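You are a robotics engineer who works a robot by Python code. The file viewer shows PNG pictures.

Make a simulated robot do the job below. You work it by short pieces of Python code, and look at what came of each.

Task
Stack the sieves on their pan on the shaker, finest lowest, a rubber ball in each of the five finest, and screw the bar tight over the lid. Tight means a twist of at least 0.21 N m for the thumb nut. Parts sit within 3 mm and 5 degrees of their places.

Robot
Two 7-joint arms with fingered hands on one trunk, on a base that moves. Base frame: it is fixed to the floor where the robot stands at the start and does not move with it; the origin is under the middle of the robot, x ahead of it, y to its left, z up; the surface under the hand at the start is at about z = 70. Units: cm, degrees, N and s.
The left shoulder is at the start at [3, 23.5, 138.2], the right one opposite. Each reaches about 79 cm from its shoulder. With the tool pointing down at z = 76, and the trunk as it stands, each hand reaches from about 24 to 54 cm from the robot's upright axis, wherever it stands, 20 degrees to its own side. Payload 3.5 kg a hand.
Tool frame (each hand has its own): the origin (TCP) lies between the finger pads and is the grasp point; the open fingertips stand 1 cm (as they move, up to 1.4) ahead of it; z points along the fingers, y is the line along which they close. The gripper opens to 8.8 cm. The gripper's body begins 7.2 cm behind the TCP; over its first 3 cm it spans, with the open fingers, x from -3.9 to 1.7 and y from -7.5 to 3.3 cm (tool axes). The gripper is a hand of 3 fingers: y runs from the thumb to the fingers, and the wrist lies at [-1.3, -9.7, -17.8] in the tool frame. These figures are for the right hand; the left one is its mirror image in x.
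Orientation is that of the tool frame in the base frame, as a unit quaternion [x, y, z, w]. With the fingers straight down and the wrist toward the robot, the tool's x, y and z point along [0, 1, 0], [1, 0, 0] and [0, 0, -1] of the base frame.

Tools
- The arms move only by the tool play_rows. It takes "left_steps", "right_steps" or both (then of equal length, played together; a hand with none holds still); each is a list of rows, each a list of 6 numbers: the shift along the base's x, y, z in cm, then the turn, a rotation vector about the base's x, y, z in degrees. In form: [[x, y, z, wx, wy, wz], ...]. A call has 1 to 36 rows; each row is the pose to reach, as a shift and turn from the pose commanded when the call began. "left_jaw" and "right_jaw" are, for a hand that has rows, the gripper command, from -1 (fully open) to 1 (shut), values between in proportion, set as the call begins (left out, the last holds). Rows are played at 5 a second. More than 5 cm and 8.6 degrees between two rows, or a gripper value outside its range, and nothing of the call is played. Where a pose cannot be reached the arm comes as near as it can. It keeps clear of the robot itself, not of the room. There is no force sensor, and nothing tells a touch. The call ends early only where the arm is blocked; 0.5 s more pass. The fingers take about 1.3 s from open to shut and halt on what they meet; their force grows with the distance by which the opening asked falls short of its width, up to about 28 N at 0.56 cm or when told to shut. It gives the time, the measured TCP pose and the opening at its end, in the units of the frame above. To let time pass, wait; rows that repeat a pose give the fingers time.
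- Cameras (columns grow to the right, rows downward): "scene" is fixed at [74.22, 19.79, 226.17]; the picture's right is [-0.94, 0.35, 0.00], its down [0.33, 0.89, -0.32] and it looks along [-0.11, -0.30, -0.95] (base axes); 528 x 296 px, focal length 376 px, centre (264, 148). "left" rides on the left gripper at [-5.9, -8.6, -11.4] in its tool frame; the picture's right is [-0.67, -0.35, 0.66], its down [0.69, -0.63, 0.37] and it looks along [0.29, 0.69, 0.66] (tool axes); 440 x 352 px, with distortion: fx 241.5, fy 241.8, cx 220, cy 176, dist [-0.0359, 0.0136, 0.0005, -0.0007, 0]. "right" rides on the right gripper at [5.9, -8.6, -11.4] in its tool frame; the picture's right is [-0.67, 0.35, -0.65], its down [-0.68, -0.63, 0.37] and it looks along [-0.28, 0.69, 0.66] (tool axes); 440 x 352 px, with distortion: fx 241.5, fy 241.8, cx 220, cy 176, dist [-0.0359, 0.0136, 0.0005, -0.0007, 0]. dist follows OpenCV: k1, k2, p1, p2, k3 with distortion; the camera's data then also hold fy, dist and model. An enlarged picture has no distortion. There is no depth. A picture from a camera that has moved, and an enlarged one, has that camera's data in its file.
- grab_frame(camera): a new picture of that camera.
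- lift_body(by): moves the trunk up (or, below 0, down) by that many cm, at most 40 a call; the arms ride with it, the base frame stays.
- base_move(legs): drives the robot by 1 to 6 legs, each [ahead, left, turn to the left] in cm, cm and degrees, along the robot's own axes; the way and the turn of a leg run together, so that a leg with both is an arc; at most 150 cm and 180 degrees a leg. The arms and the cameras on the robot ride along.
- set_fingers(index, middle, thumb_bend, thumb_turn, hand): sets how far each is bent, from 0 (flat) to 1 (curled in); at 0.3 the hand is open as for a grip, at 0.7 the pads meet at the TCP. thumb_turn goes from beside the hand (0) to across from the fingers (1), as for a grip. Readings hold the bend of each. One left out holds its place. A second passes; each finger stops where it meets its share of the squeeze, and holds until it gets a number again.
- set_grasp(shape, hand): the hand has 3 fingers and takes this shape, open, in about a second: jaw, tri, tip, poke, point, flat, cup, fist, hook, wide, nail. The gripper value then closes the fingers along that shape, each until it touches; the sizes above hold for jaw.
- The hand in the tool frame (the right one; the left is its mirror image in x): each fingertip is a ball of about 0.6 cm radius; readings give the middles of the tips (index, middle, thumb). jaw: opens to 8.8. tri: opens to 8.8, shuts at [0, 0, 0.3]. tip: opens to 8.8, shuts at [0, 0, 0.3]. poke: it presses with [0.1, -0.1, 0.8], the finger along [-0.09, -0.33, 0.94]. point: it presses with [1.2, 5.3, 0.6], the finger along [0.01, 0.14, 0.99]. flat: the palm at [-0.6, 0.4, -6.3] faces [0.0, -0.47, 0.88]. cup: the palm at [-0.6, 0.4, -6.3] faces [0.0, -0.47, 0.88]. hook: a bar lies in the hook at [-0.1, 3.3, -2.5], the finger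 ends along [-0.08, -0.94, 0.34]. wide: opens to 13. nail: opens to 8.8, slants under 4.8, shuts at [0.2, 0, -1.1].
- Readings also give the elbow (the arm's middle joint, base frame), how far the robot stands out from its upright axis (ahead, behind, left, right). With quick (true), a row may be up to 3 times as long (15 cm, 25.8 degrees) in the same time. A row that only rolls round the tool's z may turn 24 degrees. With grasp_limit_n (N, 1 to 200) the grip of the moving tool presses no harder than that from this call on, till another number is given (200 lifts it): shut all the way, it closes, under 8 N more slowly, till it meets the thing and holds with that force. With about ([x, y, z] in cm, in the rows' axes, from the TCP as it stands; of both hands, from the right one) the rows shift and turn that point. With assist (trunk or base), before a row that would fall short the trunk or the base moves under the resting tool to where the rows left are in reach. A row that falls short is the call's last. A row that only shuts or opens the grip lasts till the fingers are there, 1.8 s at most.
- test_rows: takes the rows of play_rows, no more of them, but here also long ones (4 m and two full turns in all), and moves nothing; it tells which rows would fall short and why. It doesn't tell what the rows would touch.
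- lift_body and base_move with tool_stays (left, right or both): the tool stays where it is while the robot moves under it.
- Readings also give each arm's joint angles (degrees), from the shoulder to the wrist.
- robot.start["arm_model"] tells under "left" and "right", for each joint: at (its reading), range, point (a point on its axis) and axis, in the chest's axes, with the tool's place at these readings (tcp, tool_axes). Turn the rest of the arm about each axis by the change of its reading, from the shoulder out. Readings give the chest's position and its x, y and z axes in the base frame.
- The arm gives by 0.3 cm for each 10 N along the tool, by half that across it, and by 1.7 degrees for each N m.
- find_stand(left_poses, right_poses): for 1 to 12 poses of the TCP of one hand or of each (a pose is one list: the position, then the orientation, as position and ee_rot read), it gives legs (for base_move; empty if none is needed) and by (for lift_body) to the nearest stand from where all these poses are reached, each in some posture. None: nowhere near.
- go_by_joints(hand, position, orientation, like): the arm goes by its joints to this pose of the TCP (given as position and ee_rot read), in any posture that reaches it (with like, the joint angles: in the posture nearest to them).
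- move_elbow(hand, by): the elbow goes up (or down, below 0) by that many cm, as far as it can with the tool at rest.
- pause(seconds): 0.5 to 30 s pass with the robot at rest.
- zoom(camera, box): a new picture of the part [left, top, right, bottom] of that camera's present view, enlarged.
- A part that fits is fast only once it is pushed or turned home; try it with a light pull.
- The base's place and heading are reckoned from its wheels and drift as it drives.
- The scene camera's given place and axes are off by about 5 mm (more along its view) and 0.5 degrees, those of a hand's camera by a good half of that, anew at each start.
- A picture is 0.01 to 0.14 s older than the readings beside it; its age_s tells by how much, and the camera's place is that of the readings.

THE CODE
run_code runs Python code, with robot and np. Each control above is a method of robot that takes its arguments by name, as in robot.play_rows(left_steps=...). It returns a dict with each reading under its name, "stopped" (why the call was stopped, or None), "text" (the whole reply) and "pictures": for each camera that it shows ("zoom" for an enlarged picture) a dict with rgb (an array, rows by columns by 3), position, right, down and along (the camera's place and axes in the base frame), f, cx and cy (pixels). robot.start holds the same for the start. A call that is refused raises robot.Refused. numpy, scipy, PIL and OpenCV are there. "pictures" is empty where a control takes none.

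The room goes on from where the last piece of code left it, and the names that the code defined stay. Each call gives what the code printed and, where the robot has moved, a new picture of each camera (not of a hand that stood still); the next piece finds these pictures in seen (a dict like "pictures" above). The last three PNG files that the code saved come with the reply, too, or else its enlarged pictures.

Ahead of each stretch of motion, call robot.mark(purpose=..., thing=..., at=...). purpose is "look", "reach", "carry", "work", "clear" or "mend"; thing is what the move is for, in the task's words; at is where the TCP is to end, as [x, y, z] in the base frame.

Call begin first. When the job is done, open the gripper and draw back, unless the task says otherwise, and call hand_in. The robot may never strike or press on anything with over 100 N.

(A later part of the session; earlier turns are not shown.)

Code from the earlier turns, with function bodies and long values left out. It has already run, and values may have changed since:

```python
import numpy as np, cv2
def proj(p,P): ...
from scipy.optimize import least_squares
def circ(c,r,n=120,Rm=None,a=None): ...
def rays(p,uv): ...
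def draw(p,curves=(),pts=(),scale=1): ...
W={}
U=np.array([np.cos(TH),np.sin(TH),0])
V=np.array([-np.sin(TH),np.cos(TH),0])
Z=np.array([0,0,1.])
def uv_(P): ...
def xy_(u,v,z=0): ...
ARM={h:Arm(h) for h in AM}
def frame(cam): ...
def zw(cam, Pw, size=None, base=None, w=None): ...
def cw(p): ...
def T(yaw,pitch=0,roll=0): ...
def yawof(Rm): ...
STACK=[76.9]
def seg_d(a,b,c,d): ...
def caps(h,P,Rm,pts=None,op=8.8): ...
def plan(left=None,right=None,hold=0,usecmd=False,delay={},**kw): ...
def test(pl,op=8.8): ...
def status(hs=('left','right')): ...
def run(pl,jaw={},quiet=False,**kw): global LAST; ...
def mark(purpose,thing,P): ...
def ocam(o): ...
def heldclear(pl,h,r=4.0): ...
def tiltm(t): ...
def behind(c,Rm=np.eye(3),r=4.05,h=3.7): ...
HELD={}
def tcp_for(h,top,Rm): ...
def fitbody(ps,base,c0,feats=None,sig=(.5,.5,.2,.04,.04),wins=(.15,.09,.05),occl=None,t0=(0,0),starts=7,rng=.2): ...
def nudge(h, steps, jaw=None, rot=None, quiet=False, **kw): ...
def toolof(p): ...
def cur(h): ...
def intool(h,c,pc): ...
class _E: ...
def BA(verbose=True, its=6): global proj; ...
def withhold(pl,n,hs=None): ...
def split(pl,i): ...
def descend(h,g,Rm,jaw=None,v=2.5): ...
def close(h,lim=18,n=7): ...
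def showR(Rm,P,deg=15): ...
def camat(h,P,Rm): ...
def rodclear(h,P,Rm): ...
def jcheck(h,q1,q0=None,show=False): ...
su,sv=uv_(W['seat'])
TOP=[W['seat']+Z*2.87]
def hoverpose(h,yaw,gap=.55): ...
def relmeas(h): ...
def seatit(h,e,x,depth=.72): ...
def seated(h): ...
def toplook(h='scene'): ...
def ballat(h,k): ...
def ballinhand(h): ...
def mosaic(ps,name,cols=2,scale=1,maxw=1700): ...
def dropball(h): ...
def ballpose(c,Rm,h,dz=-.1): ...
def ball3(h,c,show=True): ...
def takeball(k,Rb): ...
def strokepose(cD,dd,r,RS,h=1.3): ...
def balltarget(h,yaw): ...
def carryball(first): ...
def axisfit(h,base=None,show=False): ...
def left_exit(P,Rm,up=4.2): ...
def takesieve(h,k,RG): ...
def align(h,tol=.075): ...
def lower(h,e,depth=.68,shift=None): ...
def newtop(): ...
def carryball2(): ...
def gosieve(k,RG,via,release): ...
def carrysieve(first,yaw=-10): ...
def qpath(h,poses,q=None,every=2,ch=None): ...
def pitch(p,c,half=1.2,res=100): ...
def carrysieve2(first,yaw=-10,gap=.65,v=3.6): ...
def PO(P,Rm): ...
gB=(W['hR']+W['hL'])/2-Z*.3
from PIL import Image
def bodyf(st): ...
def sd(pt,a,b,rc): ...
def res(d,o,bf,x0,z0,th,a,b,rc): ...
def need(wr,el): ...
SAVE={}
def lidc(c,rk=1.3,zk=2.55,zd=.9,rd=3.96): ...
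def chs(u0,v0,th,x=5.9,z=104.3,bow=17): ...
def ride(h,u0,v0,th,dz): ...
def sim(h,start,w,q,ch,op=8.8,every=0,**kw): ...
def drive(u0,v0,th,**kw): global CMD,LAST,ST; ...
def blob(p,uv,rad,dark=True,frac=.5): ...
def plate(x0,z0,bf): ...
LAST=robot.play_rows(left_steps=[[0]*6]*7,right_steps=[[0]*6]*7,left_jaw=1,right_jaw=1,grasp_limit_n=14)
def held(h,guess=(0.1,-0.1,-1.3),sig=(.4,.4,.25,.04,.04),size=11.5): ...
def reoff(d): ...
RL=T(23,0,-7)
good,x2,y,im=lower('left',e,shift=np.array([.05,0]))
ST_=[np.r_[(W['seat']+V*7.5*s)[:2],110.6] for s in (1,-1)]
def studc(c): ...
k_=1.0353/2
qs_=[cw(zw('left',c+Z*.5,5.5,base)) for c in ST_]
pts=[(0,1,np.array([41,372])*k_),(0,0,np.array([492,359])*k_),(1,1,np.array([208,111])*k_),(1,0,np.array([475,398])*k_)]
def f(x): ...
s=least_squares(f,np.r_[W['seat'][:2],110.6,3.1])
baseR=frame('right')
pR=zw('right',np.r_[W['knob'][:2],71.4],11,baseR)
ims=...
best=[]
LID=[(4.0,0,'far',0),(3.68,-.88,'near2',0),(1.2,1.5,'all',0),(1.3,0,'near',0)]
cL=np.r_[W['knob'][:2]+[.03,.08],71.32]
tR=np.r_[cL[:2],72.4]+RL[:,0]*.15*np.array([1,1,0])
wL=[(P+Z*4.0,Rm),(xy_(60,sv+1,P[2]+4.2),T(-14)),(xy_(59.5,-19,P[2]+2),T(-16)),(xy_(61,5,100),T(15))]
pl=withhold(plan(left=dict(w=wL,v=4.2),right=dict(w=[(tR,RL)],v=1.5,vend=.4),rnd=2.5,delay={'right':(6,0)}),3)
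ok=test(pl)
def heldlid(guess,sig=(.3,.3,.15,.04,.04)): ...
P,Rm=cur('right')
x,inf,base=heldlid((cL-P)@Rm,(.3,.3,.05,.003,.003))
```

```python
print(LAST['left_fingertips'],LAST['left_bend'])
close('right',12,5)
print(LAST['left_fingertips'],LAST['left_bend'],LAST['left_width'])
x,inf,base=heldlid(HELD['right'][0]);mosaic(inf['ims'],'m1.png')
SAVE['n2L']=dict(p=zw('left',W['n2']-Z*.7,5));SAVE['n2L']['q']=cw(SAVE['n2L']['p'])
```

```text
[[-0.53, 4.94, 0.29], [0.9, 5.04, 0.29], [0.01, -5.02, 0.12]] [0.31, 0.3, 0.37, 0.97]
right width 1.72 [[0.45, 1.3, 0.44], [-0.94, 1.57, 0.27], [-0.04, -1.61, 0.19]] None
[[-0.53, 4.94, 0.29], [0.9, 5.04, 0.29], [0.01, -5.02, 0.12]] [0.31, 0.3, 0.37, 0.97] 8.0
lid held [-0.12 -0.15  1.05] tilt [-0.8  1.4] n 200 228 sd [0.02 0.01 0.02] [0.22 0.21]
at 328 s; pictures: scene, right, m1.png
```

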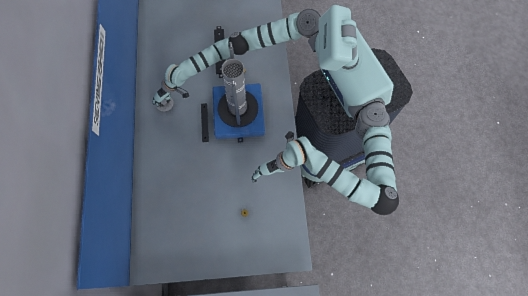

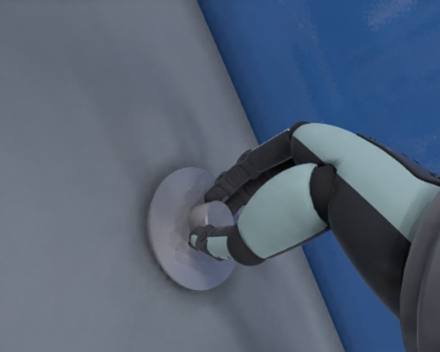

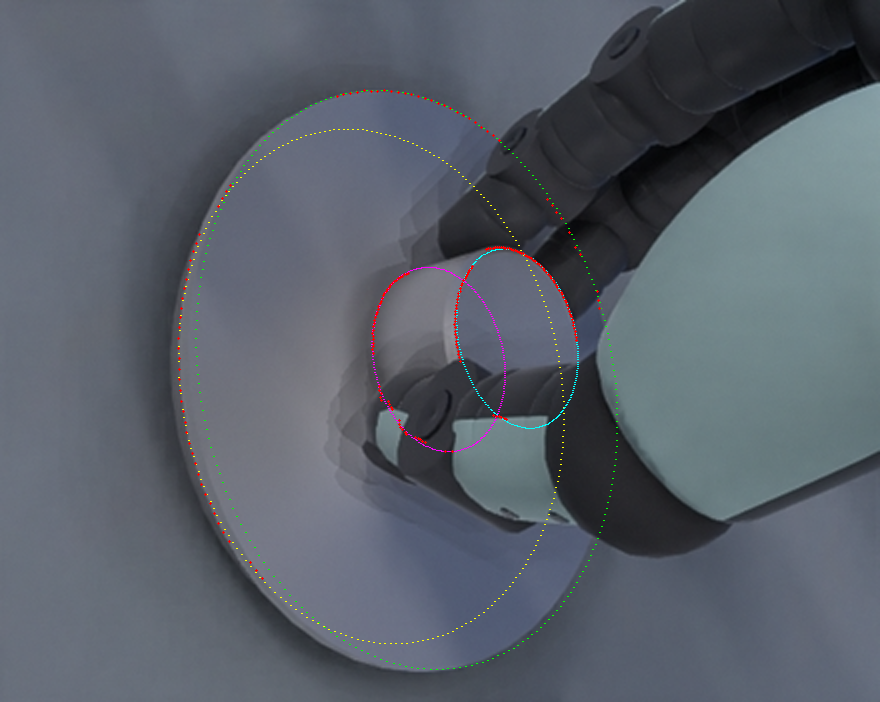

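```python
P,Rm=cur('right');Rh=T(10,0,-7);hov=tcp_for('right',TOP[-1]+Z*(.9+.8),Rh)
wR=[(P+Z*7,Rm),(xy_(94,-44,95),T(23,0,-7)),(xy_(84,-43,112),T(20,0,-7)),(xy_(79,-33,114),T(12,0,-7)),(hov+U*2+Z*1.2,Rh),(hov,Rh)]
pl=plan(right=wR,vend=.5,v=3.4,rnd=2.5);ok=test(pl,op=3);heldclear(pl,'right');qpath('right',pl[0]['right'],every=0);assert ok
mark('carry','lid',hov-Z*1.5);run(pl);print(LAST['right_fingertips'])
def rellid():
    x,inf,base=heldlid(HELD['right'][0],(.3,.3,.2,.06,.06));c=TOP[-1]
    d=base['position']-c;d[2]=0;d/=np.linalg.norm(d);p2=zw('right',c+d*1.8-Z*1,9.5,base)
    y,inf2=fitbody([p2],base,c,[(3.96,0,'side',-1),(3.78,0,'near',1),(3.86,-2.9,'near',0)],sig=(.3,.3,.08,.003,.003),occl=behind(x[:3],tiltm(x[3:]),4.05,.9),starts=5,rng=.15)
    e=x[:3]-tiltm(x[3:])[:,2]*.9-y[:3]
    print('below',y[:3]-c,'n',inf2['n'],inf2['of'],'sd',inf2['sd'][:3],'| foot - rim',e);return e,x,y,inf['ims']+inf2['ims']
e,x,y,im=rellid();mosaic(im,'m1.png')
```

```text
right ik err 0.02 {'rod': (3.8, 'cam', 'R'), 'low': (5.7, 'palm'), 'stack': (6.0, 'cam')} q [ 129.   67.  -65.  112.  142. -139.  131.] elbow [ 64. -60. 120.]
rows 22 arms apart 21.4 ('cam', 'cam')
['every row is in reach']
held to rods 2.5
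max step [ 6.  4.  6. 10.  6.  7.  9.] margin [41. 62. 82. 32. 22. 24. 41.]
right uvz [ 70.59 -31.97 111.78] yaw 9.8 w 1.78 err [ 0.13 -0.02  0.18] rot err [-0.09 -0.14 -0.19] elbow [ 63. -60. 121.] q [ 133.   68.  -68.  112.  142. -136.  129.]
[[0.54, 1.22, 0.3], [-0.92, 1.58, 0.32], [-0.04, -1.61, 0.19]]
lid held [-0.09 -0.41  0.87] tilt [0.44 1.58] n 214 227 sd [0.01 0.01 0.02] [0.22 0.18]
below [-0.09  0.08  0.03] n 122 138 sd [0.02 0.02 0.05] | foot - rim [-0.06 -0.02  1.12]
at 337 s; pictures: scene, right, m1.png
```

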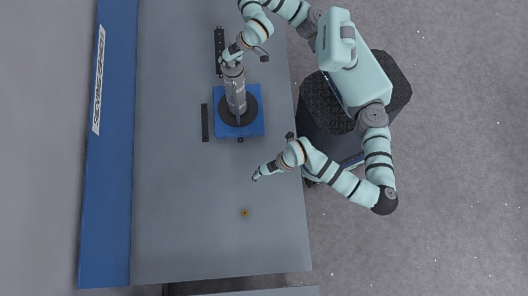

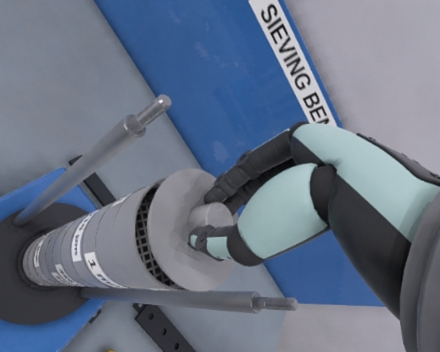

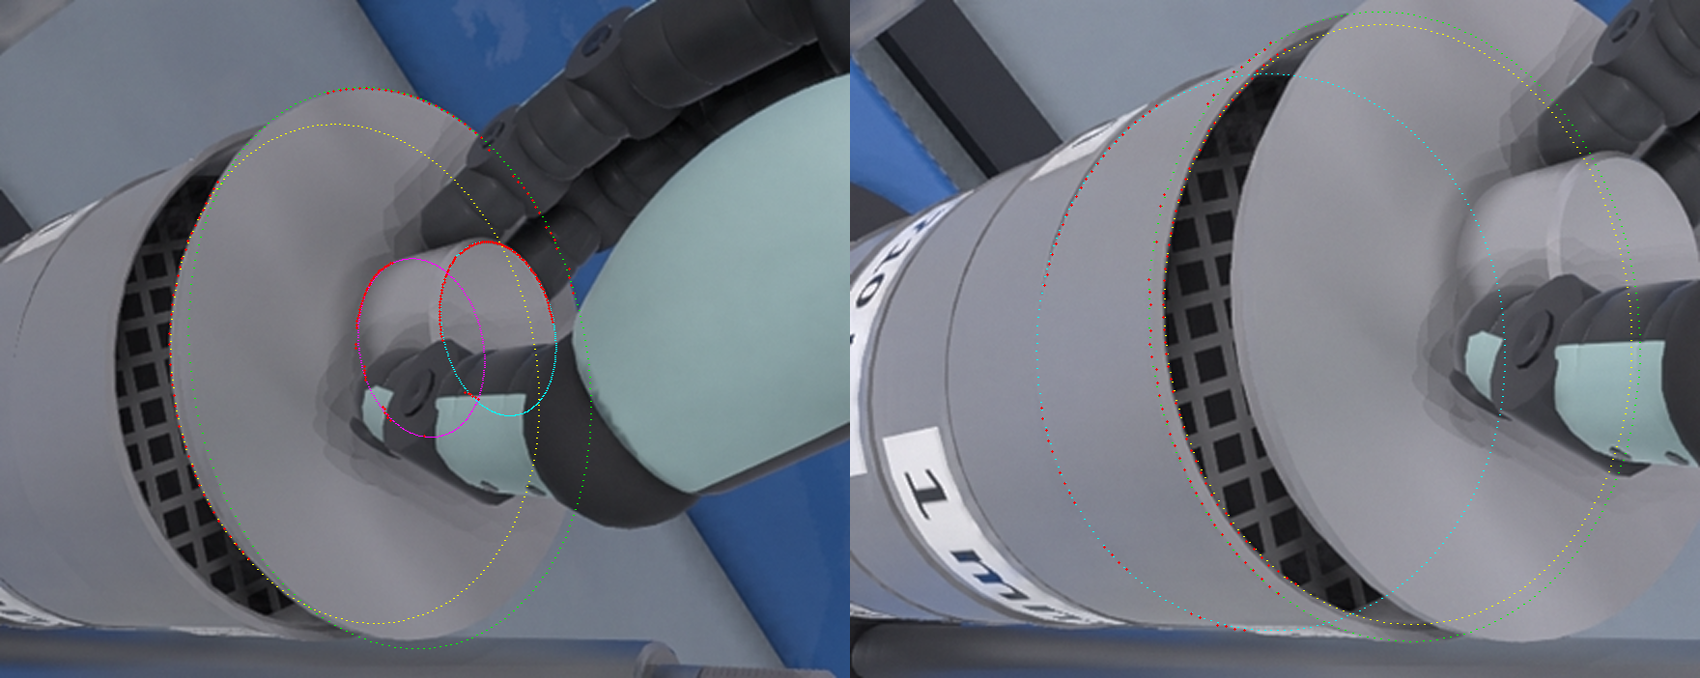

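```python
P,Rm=cur('right');base=frame('right');c=P+Rm@[-.12,-.2,1.0];pH=zw('right',c,11,base)
best=[]
for rd in (3.92,3.96,4.0,4.04):
  for rf,df in ((3.66,.9),(3.66,1.0),(3.66,1.1),(3.72,.9),(3.72,1.0),(3.76,.9)):
    L_=[(rd,0,'side',0),(rf,-df,'near2',0),(1.2,1.5,'all',0),(1.3,0,'near',0)]
    x1,i1=fitbody([pH],base,c,L_,sig=(.3,.3,.2,.04,.04),starts=3,rng=.12)
    x0,i0=fitbody([pR],baseR,np.r_[W['knob'][:2]+[.03,.08],70.45+df],L_,sig=(.3,.3,.2,.003,.003),starts=3,rng=.1)
    print(rd,rf,df,(x1[:3]-P)@Rm,np.degrees(x1[3:]),i1['n'],i1['of'],'| table',round(x0[2]-df,2),i0['n'],i0['of']);best.append((i1['n']+i0['n'],L_,i1['ims']+i0['ims']))
best.sort(key=lambda b:-b[0]);print(best[0][:2]);mosaic(best[0][2],'m1.png')
```

```text
3.92 3.66 0.9 [-0.07 -0.4   0.87] [0.89 0.84] 172 188 | table 70.5 238 265
3.92 3.66 1.0 [-0.12 -0.29  0.99] [0.89 0.53] 175 190 | table 70.49 265 294
3.92 3.66 1.1 [-0.19 -0.18  1.11] [0.63 0.33] 169 181 | table 70.27 256 283
3.92 3.72 0.9 [-0.12 -0.28  1.  ] [1.   0.21] 179 191 | table 70.54 265 284
3.92 3.72 1.0 [-0.19 -0.16  1.13] [ 0.84 -0.46] 183 191 | table 70.35 256 282
3.92 3.76 0.9 [-0.17 -0.19  1.09] [ 1.1  -0.59] 186 197 | table 70.46 257 283
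3.96 3.66 0.9 [-0.13 -0.32  0.97] [-3.87  0.37] 205 221 | table 70.54 256 279
3.96 3.66 1.0 [-0.13 -0.31  0.98] [0.29 1.42] 170 196 | table 70.42 268 282
3.96 3.66 1.1 [-0.18 -0.18  1.11] [0.76 0.25] 174 187 | table 70.29 263 292
3.96 3.72 0.9 [-0.13 -0.3   0.99] [0.46 1.14] 175 191 | table 70.56 276 301
3.96 3.72 1.0 [-0.19 -0.17  1.12] [ 0.86 -0.13] 184 196 | table 70.36 263 293
3.96 3.76 0.9 [-0.17 -0.2   1.09] [ 0.91 -0.26] 183 195 | table 70.47 262 293
4.0 3.66 0.9 [-0.08 -0.41  0.87] [0.46 1.24] 187 209 | table 70.61 299 327
4.0 3.66 1.0 [-0.19 -0.22  1.07] [-4.52 -0.38] 202 229 | table 70.52 313 337
4.0 3.66 1.1 [-0.2  -0.19  1.1 ] [-4.56 -0.93] 185 208 | table 70.4 304 342
4.0 3.72 0.9 [-0.21 -0.19  1.1 ] [-4.5  -0.74] 203 223 | table 70.6 321 342
4.0 3.72 1.0 [-0.19 -0.19  1.11] [0.37 0.72] 175 193 | table 70.36 272 302
4.0 3.76 0.9 [-0.22 -0.14  1.14] [-4.53 -1.16] 187 215 | table 70.57 311 347
4.04 3.66 0.9 [-0.07 -0.43  0.86] [0.3  2.35] 187 203 | table 70.51 283 321
4.04 3.66 1.0 [-0.13 -0.29  1.  ] [0.61 0.37] 195 209 | table 70.4 308 335
4.04 3.66 1.1 [-0.25 -0.11  1.18] [-4.84 -1.11] 196 229 | table 70.31 305 347
4.04 3.72 0.9 [-0.14 -0.28  1.  ] [0.64 0.19] 196 210 | table 70.53 302 336
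4.04 3.72 1.0 [-0.25 -0.1   1.19] [-4.85 -1.09] 191 223 | table 70.38 314 344
4.04 3.76 0.9 [-0.25 -0.1   1.19] [-4.83 -1.1 ] 199 224 | table 70.49 306 346
(524, [(4.0, 0, 'side', 0), (3.72, -0.9, 'near2', 0), (1.2, 1.5, 'all', 0), (1.3, 0, 'near', 0)])
at 339 s; pictures: m1.png
```

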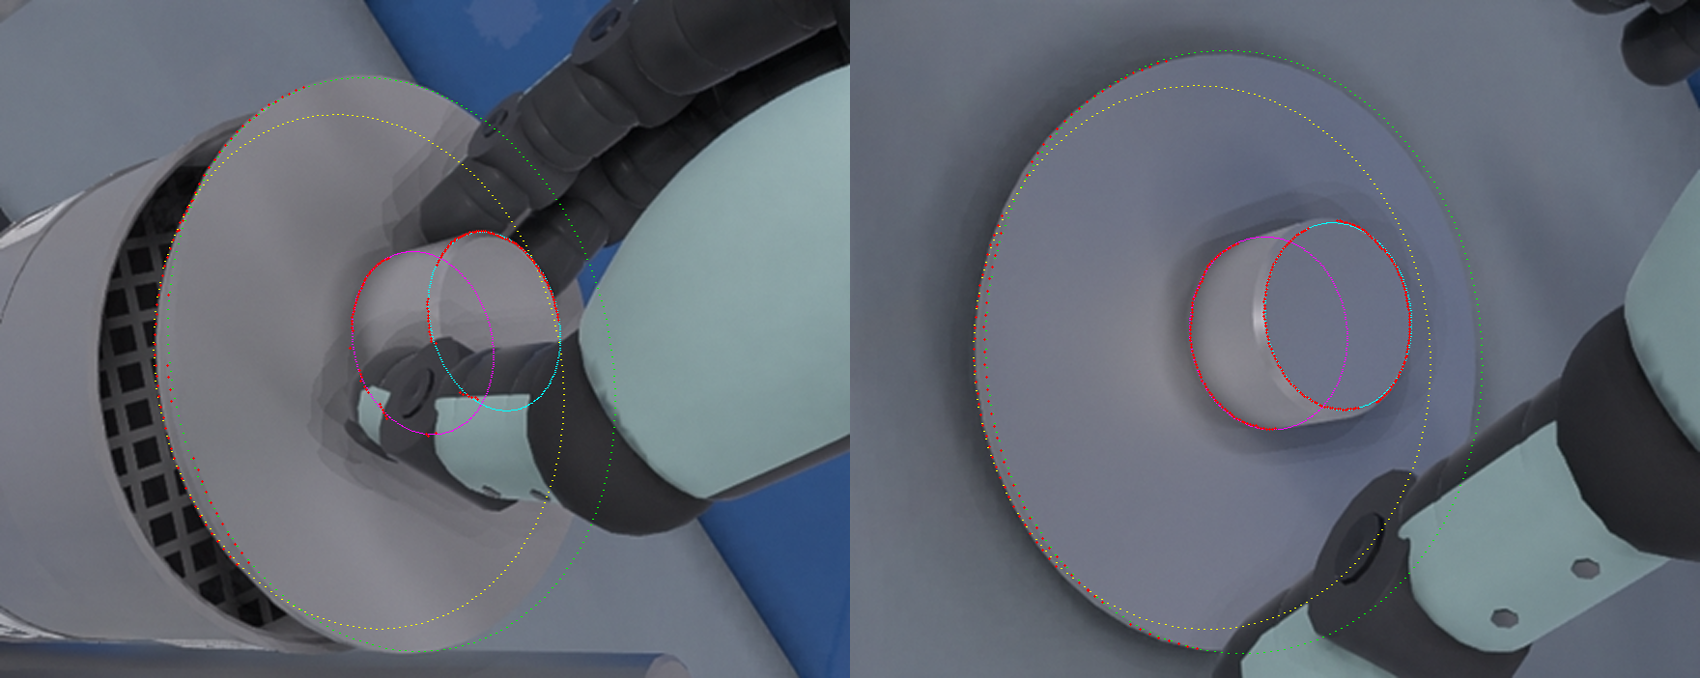

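```python
LID=[(3.97,0,'far',0),(3.97,0,'side',0),(3.69,-.98,'near2',0),(1.2,1.5,'all',0),(1.3,0,'near',0)]
HELD['right']=(np.array([-.15,-.25,1.03]),HELD['right'][1])
def rellid():
    x,inf,base=heldlid(HELD['right'][0],(.2,.2,.08,.03,.03));c=TOP[-1]
    d=base['position']-c;d[2]=0;d/=np.linalg.norm(d);p2=zw('right',c+d*1.8-Z*1,9.5,base)
    y,inf2=fitbody([p2],base,c,[(3.96,0,'side',-1),(3.78,0,'near',1),(3.86,-2.9,'near',0)],sig=(.3,.3,.08,.003,.003),occl=behind(x[:3],tiltm(x[3:]),4.05,.98),starts=5,rng=.15)
    e=x[:3]-tiltm(x[3:])[:,2]*.98-y[:3]
    print('below',y[:3]-c,'n',inf2['n'],inf2['of'],'sd',inf2['sd'][:3],'| foot - rim',e);return e,x,y,inf['ims']+inf2['ims']
e,x,y,im=rellid();mosaic(im,'m1.png')
```

```text
lid held [-0.15 -0.27  1.02] tilt [0.73 0.79] n 231 246 sd [0.01 0.01 0.02] [0.21 0.17]
below [-0.08  0.07  0.01] n 110 123 sd [0.02 0.02 0.05] | foot - rim [ 0.07 -0.09  0.93]
at 342 s; pictures: m1.png
```

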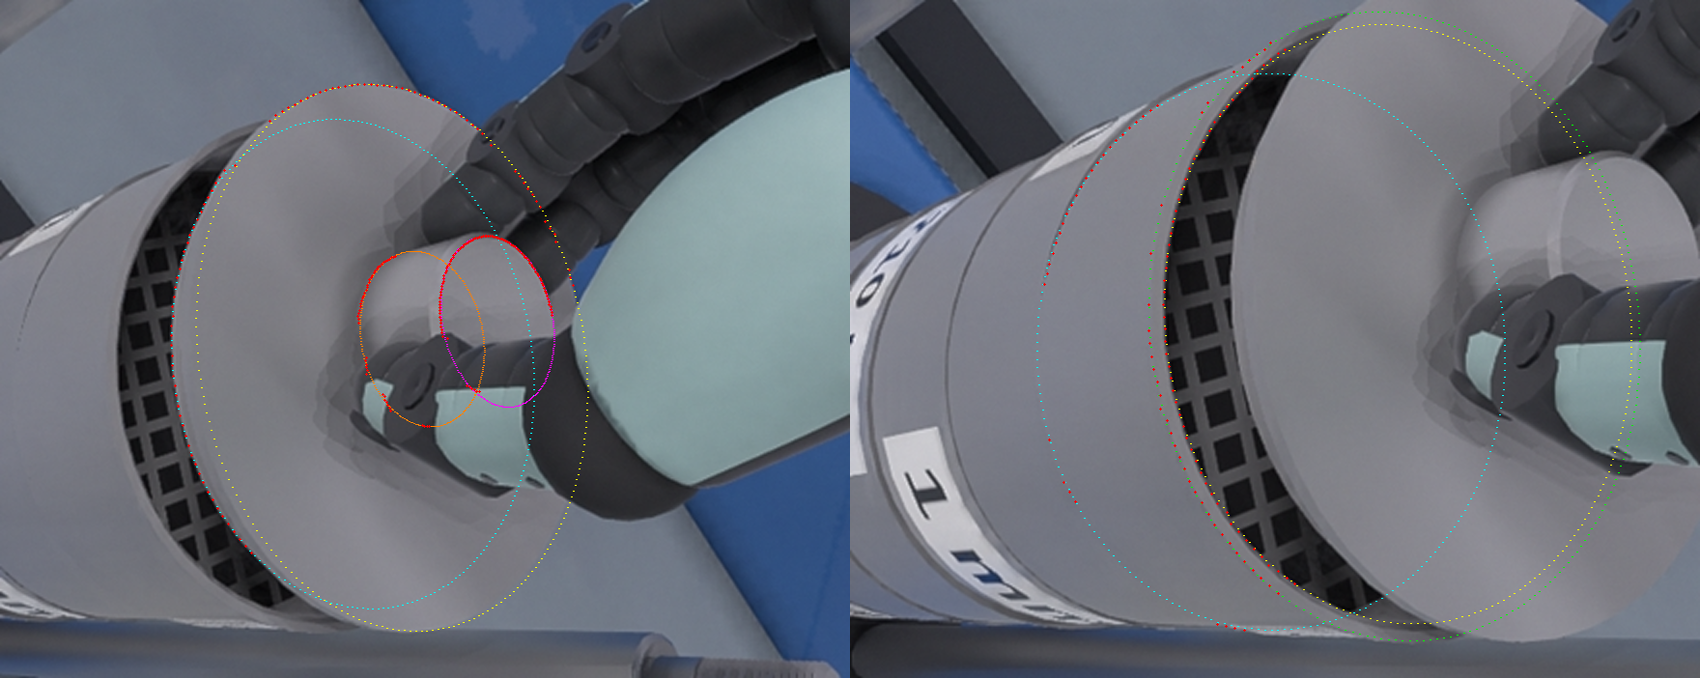

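```python
l=np.r_[-e[:2],.28-e[2]];nudge('right',[l*.6,l,l],rot=np.r_[-np.degrees(x[3:])*.7,0],quiet=True)
e,x,y,im=rellid();mosaic(im,'m1.png')
```

```text
lid held [-0.14 -0.25  1.03] tilt [1.1  0.78] n 225 238 sd [0.01 0.01 0.02] [0.21 0.18]
below [-0.27  0.13  0.04] n 98 107 sd [0.02 0.02 0.05] | foot - rim [ 0.08 -0.04  0.13]
at 346 s; pictures: scene, right, m1.png
```

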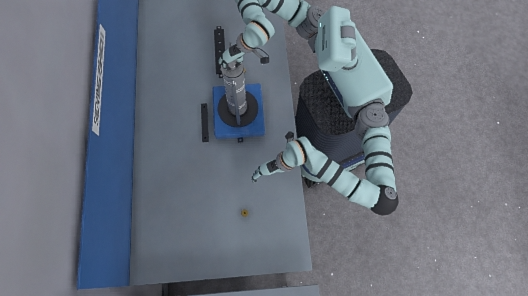

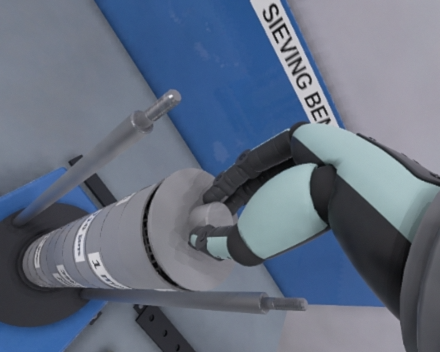

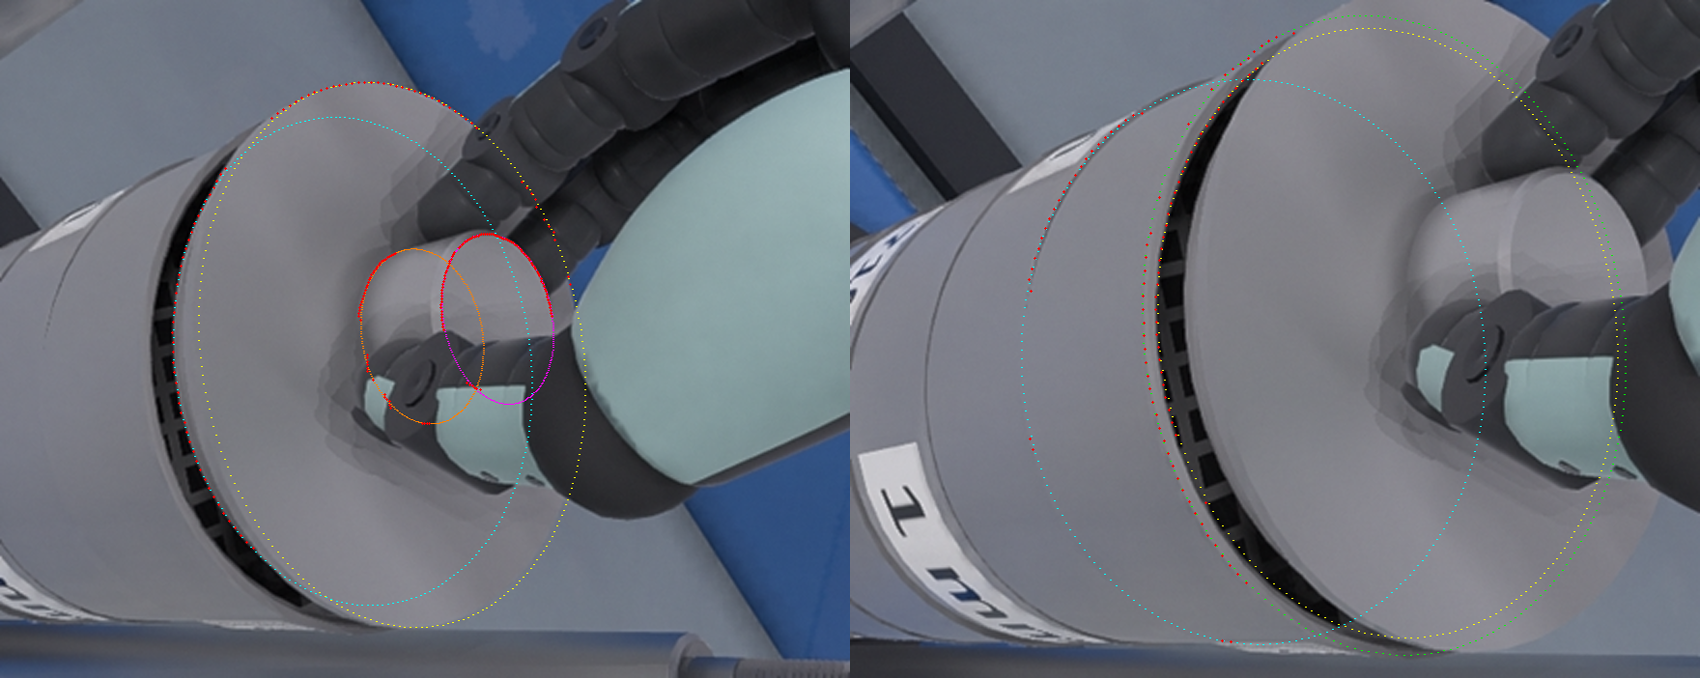

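```python
l=np.r_[-e[:2],0]*.8;dz=e[2]+.72;s_=np.array([.08,0,0])
nudge('right',[l-Z*dz*.12,l-Z*dz*.4,l-Z*dz*.7,l-Z*dz*.92+s_*.6,l-Z*dz+s_],rot=np.r_[-np.degrees(x[3:])*.6,0])
P,Rm=cur('right');base=frame('right');c=P+Rm@HELD['right'][0];p=zw('right',c-Z*1,12,base)
L2=[(3.97,0,'far',0),(1.2,1.5,'all',0),(1.3,0,'near',0),(3.97,0,'side',0)]
x,inf=fitbody([p],base,c,L2,sig=(.2,.2,.08,.04,.04),starts=5,rng=.1);print((x[:3]-P)@Rm,x[:3]-TOP[-1],np.degrees(x[3:]),inf['n'],inf['of'])
mosaic(inf['ims']+[cv2.resize(p['rgb'],None,fx=2,fy=2,interpolation=cv2.INTER_CUBIC)],'m1.png')
ps=zw('scene',c)
```

```text
right uvz [ 70.47 -31.91 110.14] yaw 9.9 w 1.75 err [ 0.08 -0.04  0.05] rot err [ 0.12 -0.15 -0.1 ] elbow [ 64. -60. 120.] q [ 130.   67.  -67.  115.  140. -137.  132.]
[-0.08 -0.41  0.86] [-0.2   0.15  0.42] [-0.08  1.  ] 203 214
at 351 s; pictures: scene, right, m1.png
```

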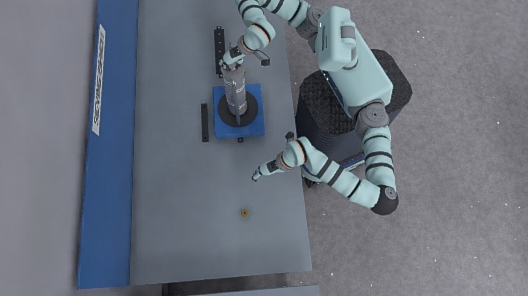

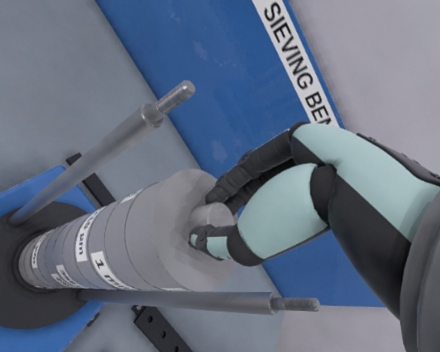

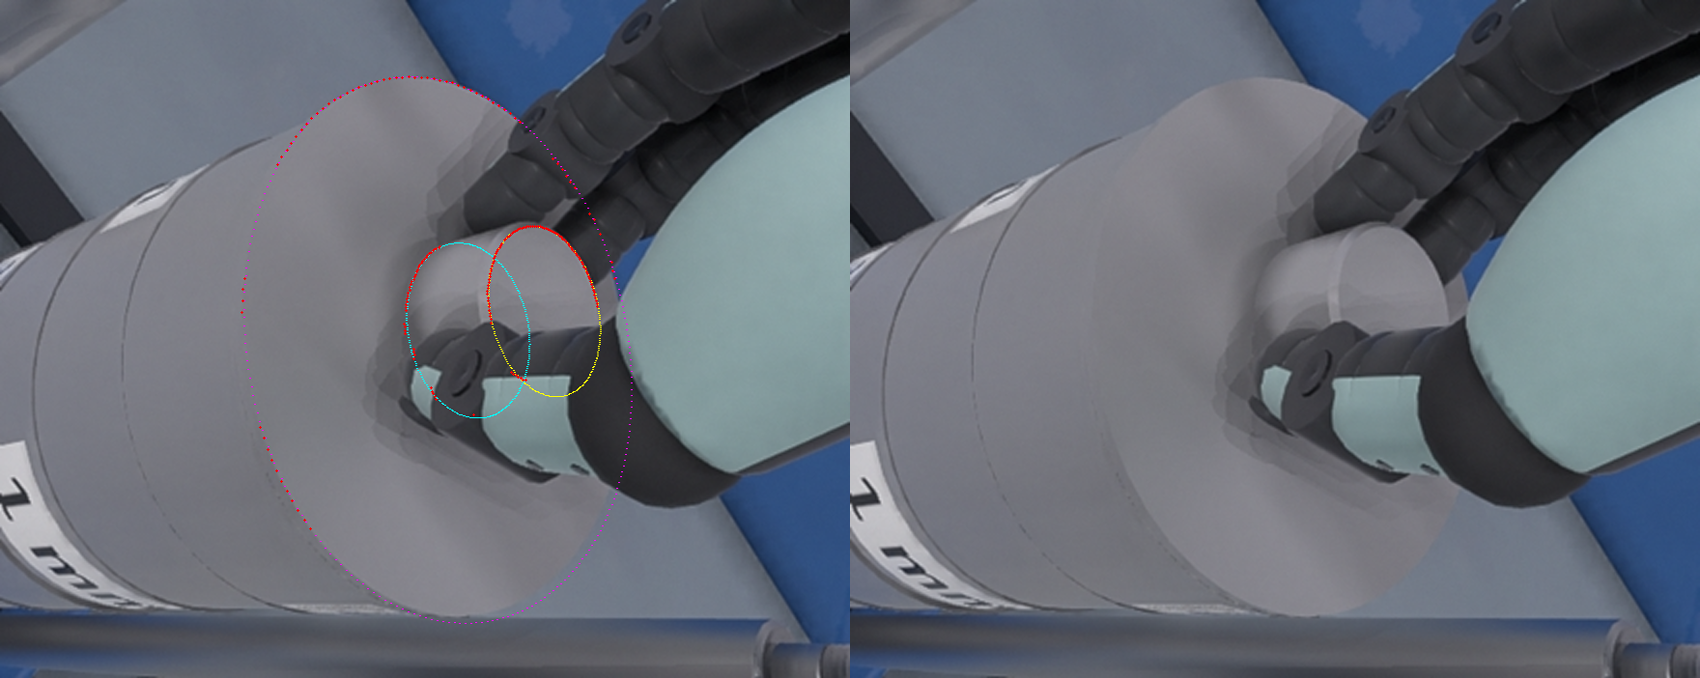

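```python
def chd(u0,v0,th,d): return chs(u0,v0,th,-2.8+.088*d+.0058*d*d,136.4-d*1.0-.0016*d*d,.095*d+.0141*d*d)
def selfc(h,P,Rm,pts):
    C=caps(h,P,Rm,pts,3);return min(seg_d(C[n][0],C[n][1],pts[5]+(pts[3]-pts[5])*.2,pts[3])-C[n][2]-4.2 for n in ('cam','palm','fing'))
def sweep(h,P,y0,q0,ch,lim=150):
    cp,cR=ch;a=ARM[h];out=[]
    for sg in (1,-1):
        q=np.array(q0,float);y=y0;why=''
        while abs(y-y0)<220:
            Rm=T(y);q2,e,pts=a.ik(cR.T@(P-cp),cR.T@Rm,q,mar=5);pts=pts@cR.T+cp
            if e>.1: why='ik';break
            if selfc(h,P,Rm,pts)<0: why='self';break
            if abs(q2[5])>lim: why='q6';break
            if np.abs(q2-q).max()>25 and y!=y0: why='jump';break
            q=q2;y+=sg*8
        out.append((y-sg*8,why,np.round(q).astype(int).tolist()))
    return out
sL_=np.r_[(W['seat']+V*7.5)[:2],112.8];sR_=np.r_[(W['seat']-V*7.5)[:2],112.8]
for d in (31,22,10,0):
    ch=chd(22 if d<31 else 21,-33,0,d)
    for h,P,y0 in (('right',sR_,25),('left',sL_,-25)):
        q0=qpath(h,[(P,T(y0))]*2,[110,50,-70,90,110,-100,100],0,ch)[-1] if False else ARM[h].ik(ch[1].T@(P-ch[0]),ch[1].T@T(y0),[110,50,-70,90,110,-100,100])[0]
        print(d,h,np.round(q0),sweep(h,P,y0,q0,ch))
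```

```text
31 right [ 124.   62.  -58.  105.  128. -108.   85.] [(89, 'self', [109, 52, -39, 86, 153, -115, 19]), (-55, 'ik', [164, 41, -113, 88, 159, -124, 159])]
31 left [ 123.   64.  -57.  105.  128. -108.   84.] [(55, 'ik', [160, 44, -107, 89, 159, -131, 164]), (-89, 'self', [109, 54, -39, 86, 155, -116, 19])]
22 right [104.  60. -62. 113. 110. -94.  82.] [(89, 'self', [91, 52, -45, 92, 142, -100, 5]), (-71, 'ik', [151, 30, -123, 87, 158, -111, 167])]
22 left [104.  62. -61. 113. 111. -94.  81.] [(71, 'ik', [151, 32, -123, 89, 157, -110, 167]), (-89, 'self', [91, 54, -45, 92, 143, -100, 5])]
10 right [ 84.  54. -69. 112.  87. -81.  79.] [(97, 'self', [76, 46, -56, 86, 136, -88, -20]), (-79, 'ik', [133, 16, -133, 81, 154, -93, 167])]
10 left [ 83.  56. -68. 113.  88. -80.  78.] [(79, 'ik', [133, 18, -133, 83, 153, -93, 167]), (-97, 'self', [76, 48, -56, 86, 137, -89, -21])]
0 right [ 72.  48. -75. 107.  70. -71.  78.] [(105, 'self', [70, 40, -66, 74, 137, -82, -42]), (-79, 'ik', [119, 7, -137, 74, 148, -84, 167])]
0 left [ 71.  50. -75. 108.  71. -70.  76.] [(79, 'ik', [119, 9, -137, 76, 146, -83, 167]), (-105, 'self', [70, 41, -66, 75, 137, -83, -42])]
at 351 s; pictures: none, as the robot has not moved
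```

```python
STACK[0]=110.6
def rods(): return [(np.r_[(W['seat']+V*7.5*s)[:2],76],np.r_[(W['seat']+V*7.5*s)[:2],113.2],.75) for s in (1,-1)]
P,Rm=cur('right')
wR=[(P+Z*3.2,Rm),(xy_(62,-34,113.5),T(15)),(xy_(60,-41,111),T(30))]
pl=withhold(plan(right=wR,v=3.5,rnd=2.5),2);test(pl,op=4.4);Q=qpath('right',pl[0]['right'],every=3)
S3=(21.7,-32.5,0);ch3=chs(*S3,5.5,103.9,16.5)
sL=ride('left',*S3,0);print(uv_(sL[0]),yawof(sL[1]))
bdir=(W['hL']-W['hR']);bdir/=np.linalg.norm(bdir);byaw=np.degrees(np.arctan2(-bdir@U,bdir@V));print('bar yaw',byaw)
for rl in (15,20,25):
    RB_=T(byaw,0,-rl);gB2=np.r_[gB[:2],71.55]+RB_[:,1]*2.75
    print('roll',rl);s,q=sim('left',sL,[(gB2+Z*12+V*9+U*1,RB_),(gB2+Z*5+V*1.5,RB_),(gB2,RB_)],None,ch3)
    s,q=sim('left',s,[(gB2+Z*6+V*1.5+U*.5,RB_),(xy_(88,-24,95),RB_),(xy_(84,-26,112),RB_),(xy_(79,-29,117),RB_),(xy_(70.4,-32.2,116.5),T(0,0,-rl)),(xy_(70.4,-32.2,111.6),T(0,0,-rl))],q,ch3,op=2.5,every=4)
```

```text
right ik err 0.01 {'rod': (4.2, 'fing', 'R'), 'low': (25.4, 'upper'), 'stack': (5.2, 'palm')} q [ 120.   95.  -42.  135.  152. -118.  105.] elbow [ 57. -73. 117.]
rows 10 arms apart 20.1 ('cam', 'cam')
['every row is in reach']
0 [ 71. -32. 110.] 10 [ 129.   68.  -66.  115.  139. -137.  131.] 0.01
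3 [ 69. -32. 113.] 11 [ 134.   68.  -66.  112.  144. -139.  130.] 0.0
6 [ 61. -36. 113.] 19 [ 133.   81.  -56.  128.  152. -129.  128.] 0.0
9 [ 60. -41. 111.] 30 [ 120.   95.  -42.  135.  152. -118.  105.] 0.0
max step [5. 6. 6. 5. 3. 4. 9.] margin [34. 52. 80.  9. 12. 25. 39.]
[ 73.74 -10.18] -5.484933462376255
bar yaw -0.07127868648217855
roll 15
max step [3. 6. 1. 7. 5. 4. 4.] margin [59. 60. 66. 23. 59. 79. 78.]
left ik err 0.02 {'rod': (2.3, 'fore', 'L'), 'low': (2.6, 'palm'), 'stack': (2.5, 'cam')} q [ 87.  37. -81.  75.  62. -54.  94.] elbow [62. -1. 97.]
0 [ 89. -28.  73.] 0 [ 88.  38. -80.  76.  64. -55.  94.] 0.0
4 [ 88. -26.  87.] 0 [ 99.  50. -76.  86.  82. -66.  91.] 0.0
8 [ 86. -25. 102.] 0 [114.  56. -72.  87. 103. -81.  89.] 0.0
12 [ 81. -28. 115.] 0 [131.  53. -71.  82. 121. -98.  96.] 0.0
16 [ 70. -32. 115.] 0 [139.  56. -74. 102. 125. -99. 117.] 0.0
max step [4. 3. 1. 7. 5. 4. 7.] margin [30. 61. 67. 37. 37. 63. 53.]
left ik err 0.03 {'rod': (2.7, 'fore', 'L'), 'low': (4.1, 'palm'), 'stack': (2.7, 'cam')} q [137.  56. -74. 107. 121. -97. 119.] elbow [ 56.   1. 123.]
roll 20
max step [3. 5. 1. 7. 6. 5. 5.] margin [59. 61. 68. 23. 59. 79. 79.]
left ik err 0.02 {'rod': (3.1, 'fore', 'L'), 'low': (2.3, 'palm'), 'stack': (2.6, 'cam')} q [ 85.  38. -79.  75.  61. -49.  93.] elbow [61. -0. 96.]
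0 [ 89. -28.  73.] 0 [ 86.  40. -79.  77.  63. -50.  93.] 0.0
4 [ 88. -26.  87.] 0 [ 97.  52. -75.  87.  82. -61.  90.] 0.0
8 [ 86. -25. 102.] 0 [112.  58. -71.  88. 102. -76.  89.] 0.0
12 [ 81. -28. 115.] 0 [130.  56. -70.  84. 120. -93.  96.] 0.0
16 [ 70. -32. 115.] 0 [137.  58. -72. 104. 123. -94. 117.] 0.0
max step [4. 3. 1. 7. 6. 4. 7.] margin [32. 63. 68. 35. 40. 68. 52.]
left ik err 0.03 {'rod': (3.4, 'fore', 'L'), 'low': (3.8, 'palm'), 'stack': (2.9, 'cam')} q [135.  59. -73. 109. 119. -92. 120.] elbow [ 55.   3. 122.]
roll 25
max step [4. 5. 1. 7. 6. 6. 5.] margin [59. 61. 70. 23. 59. 80. 80.]
left ik err 0.02 {'rod': (3.9, 'cam', 'L'), 'low': (1.9, 'palm'), 'stack': (3.0, 'cam')} q [ 82.  39. -77.  76.  60. -43.  92.] elbow [61.  1. 95.]
0 [ 89. -28.  73.] 0 [ 84.  41. -77.  77.  62. -45.  91.] 0.0
4 [ 88. -26.  87.] 0 [ 95.  53. -74.  88.  81. -56.  89.] 0.0
8 [ 86. -25. 102.] 0 [110.  59. -70.  90. 102. -71.  88.] 0.0
12 [ 81. -28. 115.] 0 [128.  58. -69.  87. 119. -88.  97.] 0.0
16 [ 70. -32. 115.] 0 [135.  61. -71. 107. 120. -89. 118.] 0.0
max step [4. 3. 1. 7. 6. 4. 7.] margin [34. 64. 70. 33. 42. 73. 52.]
left ik err 0.03 {'rod': (2.8, 'palm', 'L'), 'low': (3.5, 'palm'), 'stack': (3.2, 'cam')} q [133.  61. -72. 111. 116. -87. 120.] elbow [ 55.   4. 121.]
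at 353 s; pictures: scene
```

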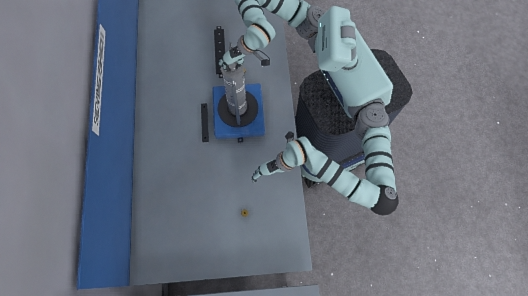

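```python
mark('clear','lid',wR[-1][0]);run(pl,jaw={'right':0})
print(LAST['left_fingertips'],LAST['left_bend'],LAST['left_width'])
c=TOP[-1]+Z*.25;bs=frame('scene');p=zw('scene',c,None,bs);q=cw(p)
br=frame('right');p2=zw('right',c,12,br)
ims=[draw(q,[circ(c,3.97,200),circ(c+Z*1.5,1.25,80)],np.zeros((0,2)),scale=1.6)]
if p2 is not None: ims.append(draw(cw(p2),[circ(c,3.97,200),circ(c+Z*1.5,1.25,80)],np.zeros((0,2)),scale=1.6))
mosaic(ims,'m1.png')
```

```text
right uvz [ 59.82 -41.05 110.95] yaw 29.8 w 4.28 err [-0.19 -0.   -0.05] rot err [ 0.06 -0.2  -0.25] elbow [ 56. -73. 118.] q [ 127.   96.  -49.  136.  151. -115.  105.]
[[-0.53, 4.94, 0.29], [0.9, 5.04, 0.29], [0.01, -5.02, 0.12]] [0.31, 0.3, 0.37, 0.97] 8.0
at 357 s; pictures: scene, right, m1.png
```

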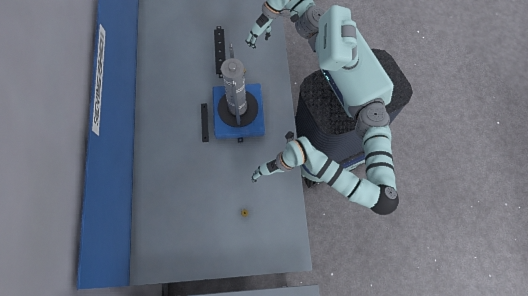

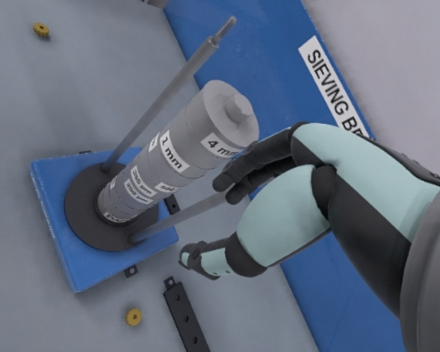

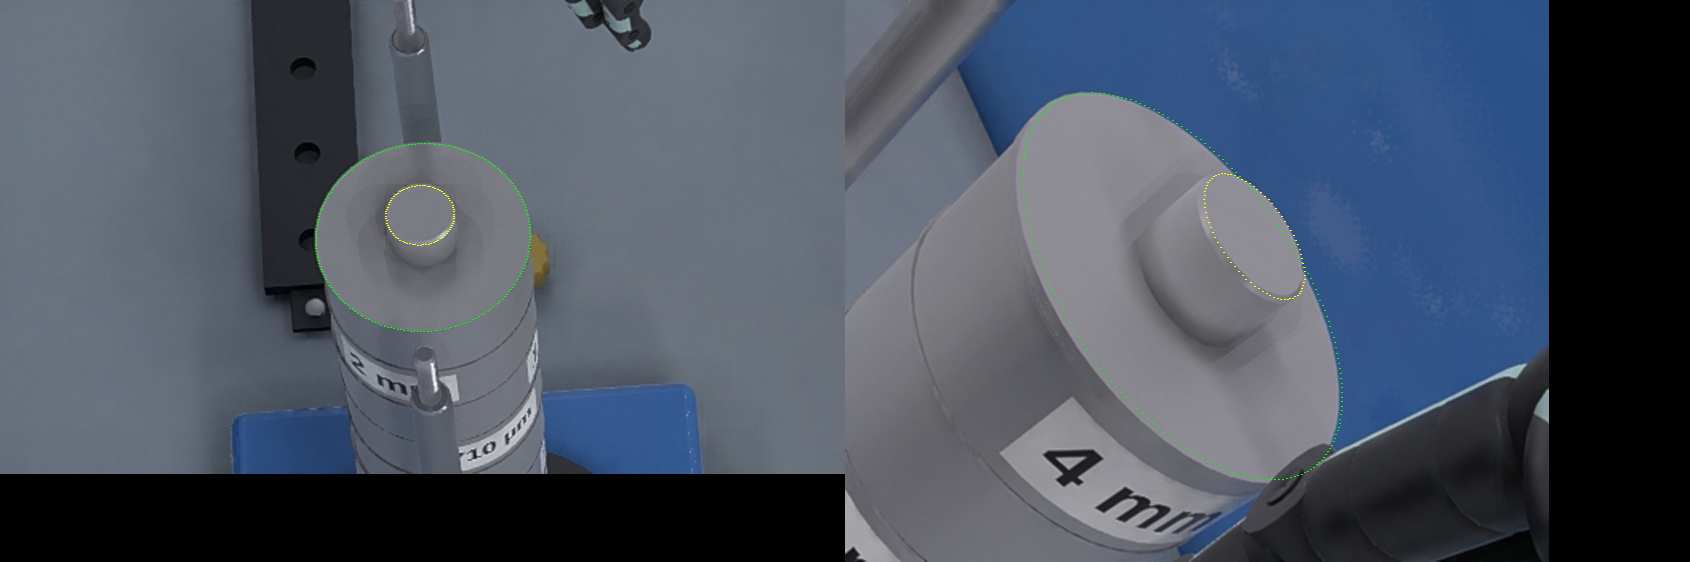

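```python
mark('reach','bar',gB);drive(*S3);status();print(LAST['left_fingertips'],LAST['left_bend'],LAST['left_width'])
ims=[]
for cam in ('left','right','scene'):
    base=frame(cam)
    for k in ('hL','hR'):
        p=zw(cam,W[k],4 if cam!='scene' else None,base)
        if p is None: continue
        q=cw(p);uv0=proj(q,W[k])[0];sc=q['f']/((W[k]-q['position'])@q['along'])
        try:
            uv,el=blob(p,uv0,sc*.9);d=rays(q,uv[None])[0];Pz=q['position']+d*((W[k][2]-q['position'][2])/d[2])
            print(cam,k,Pz-W[k],np.array(el[1])/sc);ims.append(draw(q,[circ(W[k],.48,60)],uv[None])[:296,:440])
        except Exception as ex: print(cam,k,ex)
mosaic(ims,'m1.png',cols=3)
p=zw('left',cur('left')[0]+cur('left')[1]@[0,-4.5,-2],7)
```

```text
leg [2.02 1.2 ] -20.27072213709228
None [12.21, -37.46, -15.5] [ 21.6  -33.05]
left uvz [ 73.67 -10.32  99.98] yaw -5.4 w 8.0 err  rot err  elbow [ 47.  15. 115.] q [113.  89. -73. 123. 109. -87.  84.]
right uvz [ 56.81 -52.83 111.08] yaw 10.0 w 4.28 err  rot err  elbow [ 42. -82. 118.] q [ 127.   96.  -49.  136.  151. -115.  104.]
[[-0.53, 4.94, 0.29], [0.9, 5.04, 0.29], [0.01, -5.02, 0.12]] [0.31, 0.3, 0.37, 0.97] 8.0
left hL [-0.34  0.09  0.  ] [0.81 1.03]
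left hR [-0.32  0.03  0.  ] [0.74 1.25]
right hL [-0.37  0.32  0.  ] [0.7  1.45]
right hR [0.14 0.29 0.  ] [0.74 1.  ]
scene hL [-0.03 -0.01  0.  ] [0.8  0.95]
scene hR [-0.03 -0.04  0.  ] [0.75 0.94]
at 360 s; pictures: scene, right, left, m1.png
```

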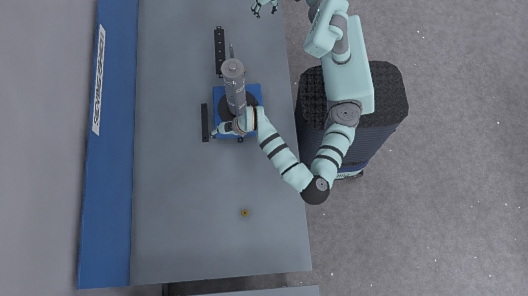

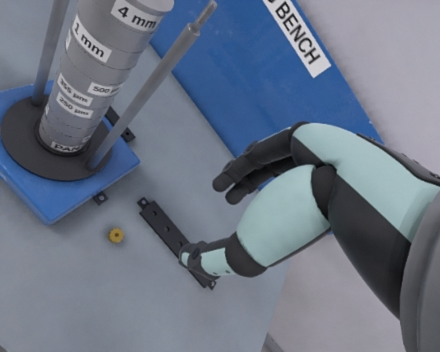

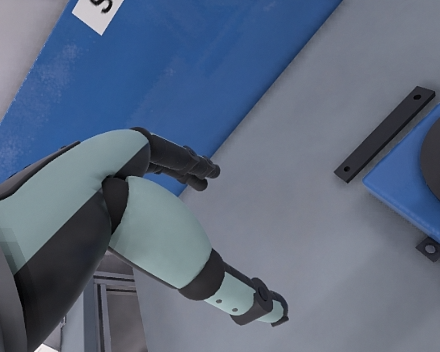

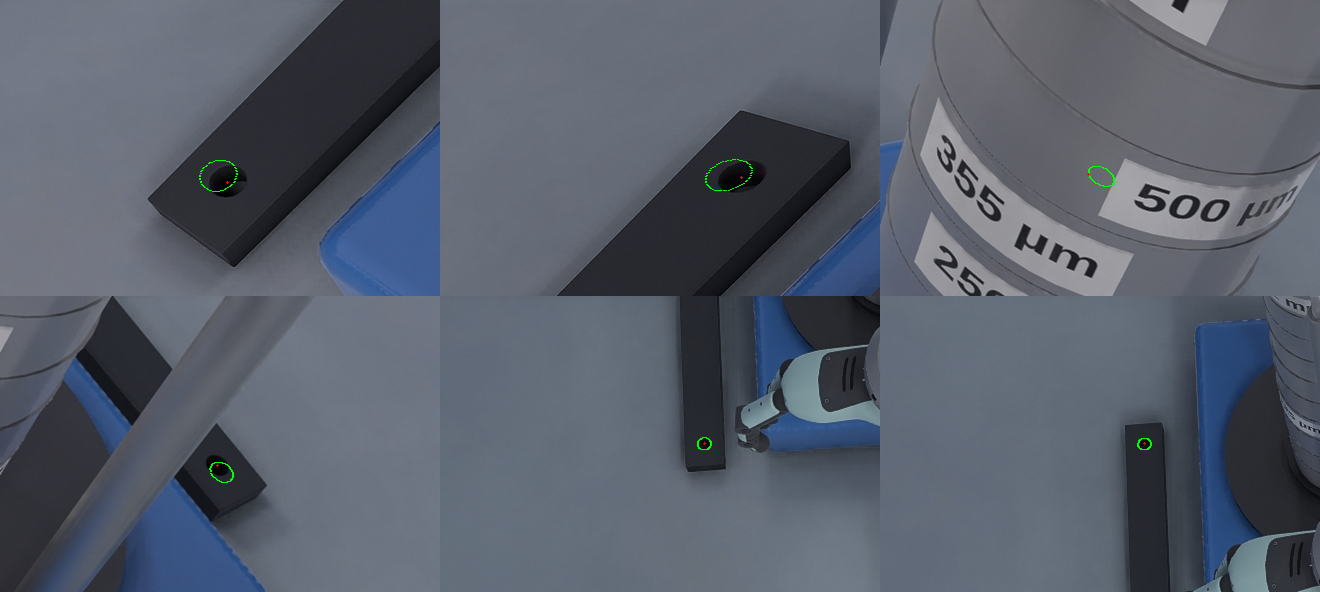

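```python
reoff([-.12,.15])
base=frame('left');pa=zw('left',W['hL'],4.5,base);pb=zw('left',W['hR'],4.5,base)
P,Rm=cur('left');pt=zw('left',P+Rm@[0,-4.5,-2],7,base)
def br_(p,g=2.2): return np.clip(255*(p['rgb']/255.)**(1/1.6)*1.15,0,255).astype(np.uint8)
up=lambda a,s=2:cv2.resize(a,None,fx=s,fy=s,interpolation=cv2.INTER_CUBIC)
Image.fromarray(np.hstack([up(br_(pa)),up(br_(pb))])[:,:1700]).save('m1.png');Image.fromarray(up(pt['rgb'])).save('m2.png')
qa,qb=cw(pa),cw(pb)
```

```text
at 362 s; pictures: m1.png, m2.png
```

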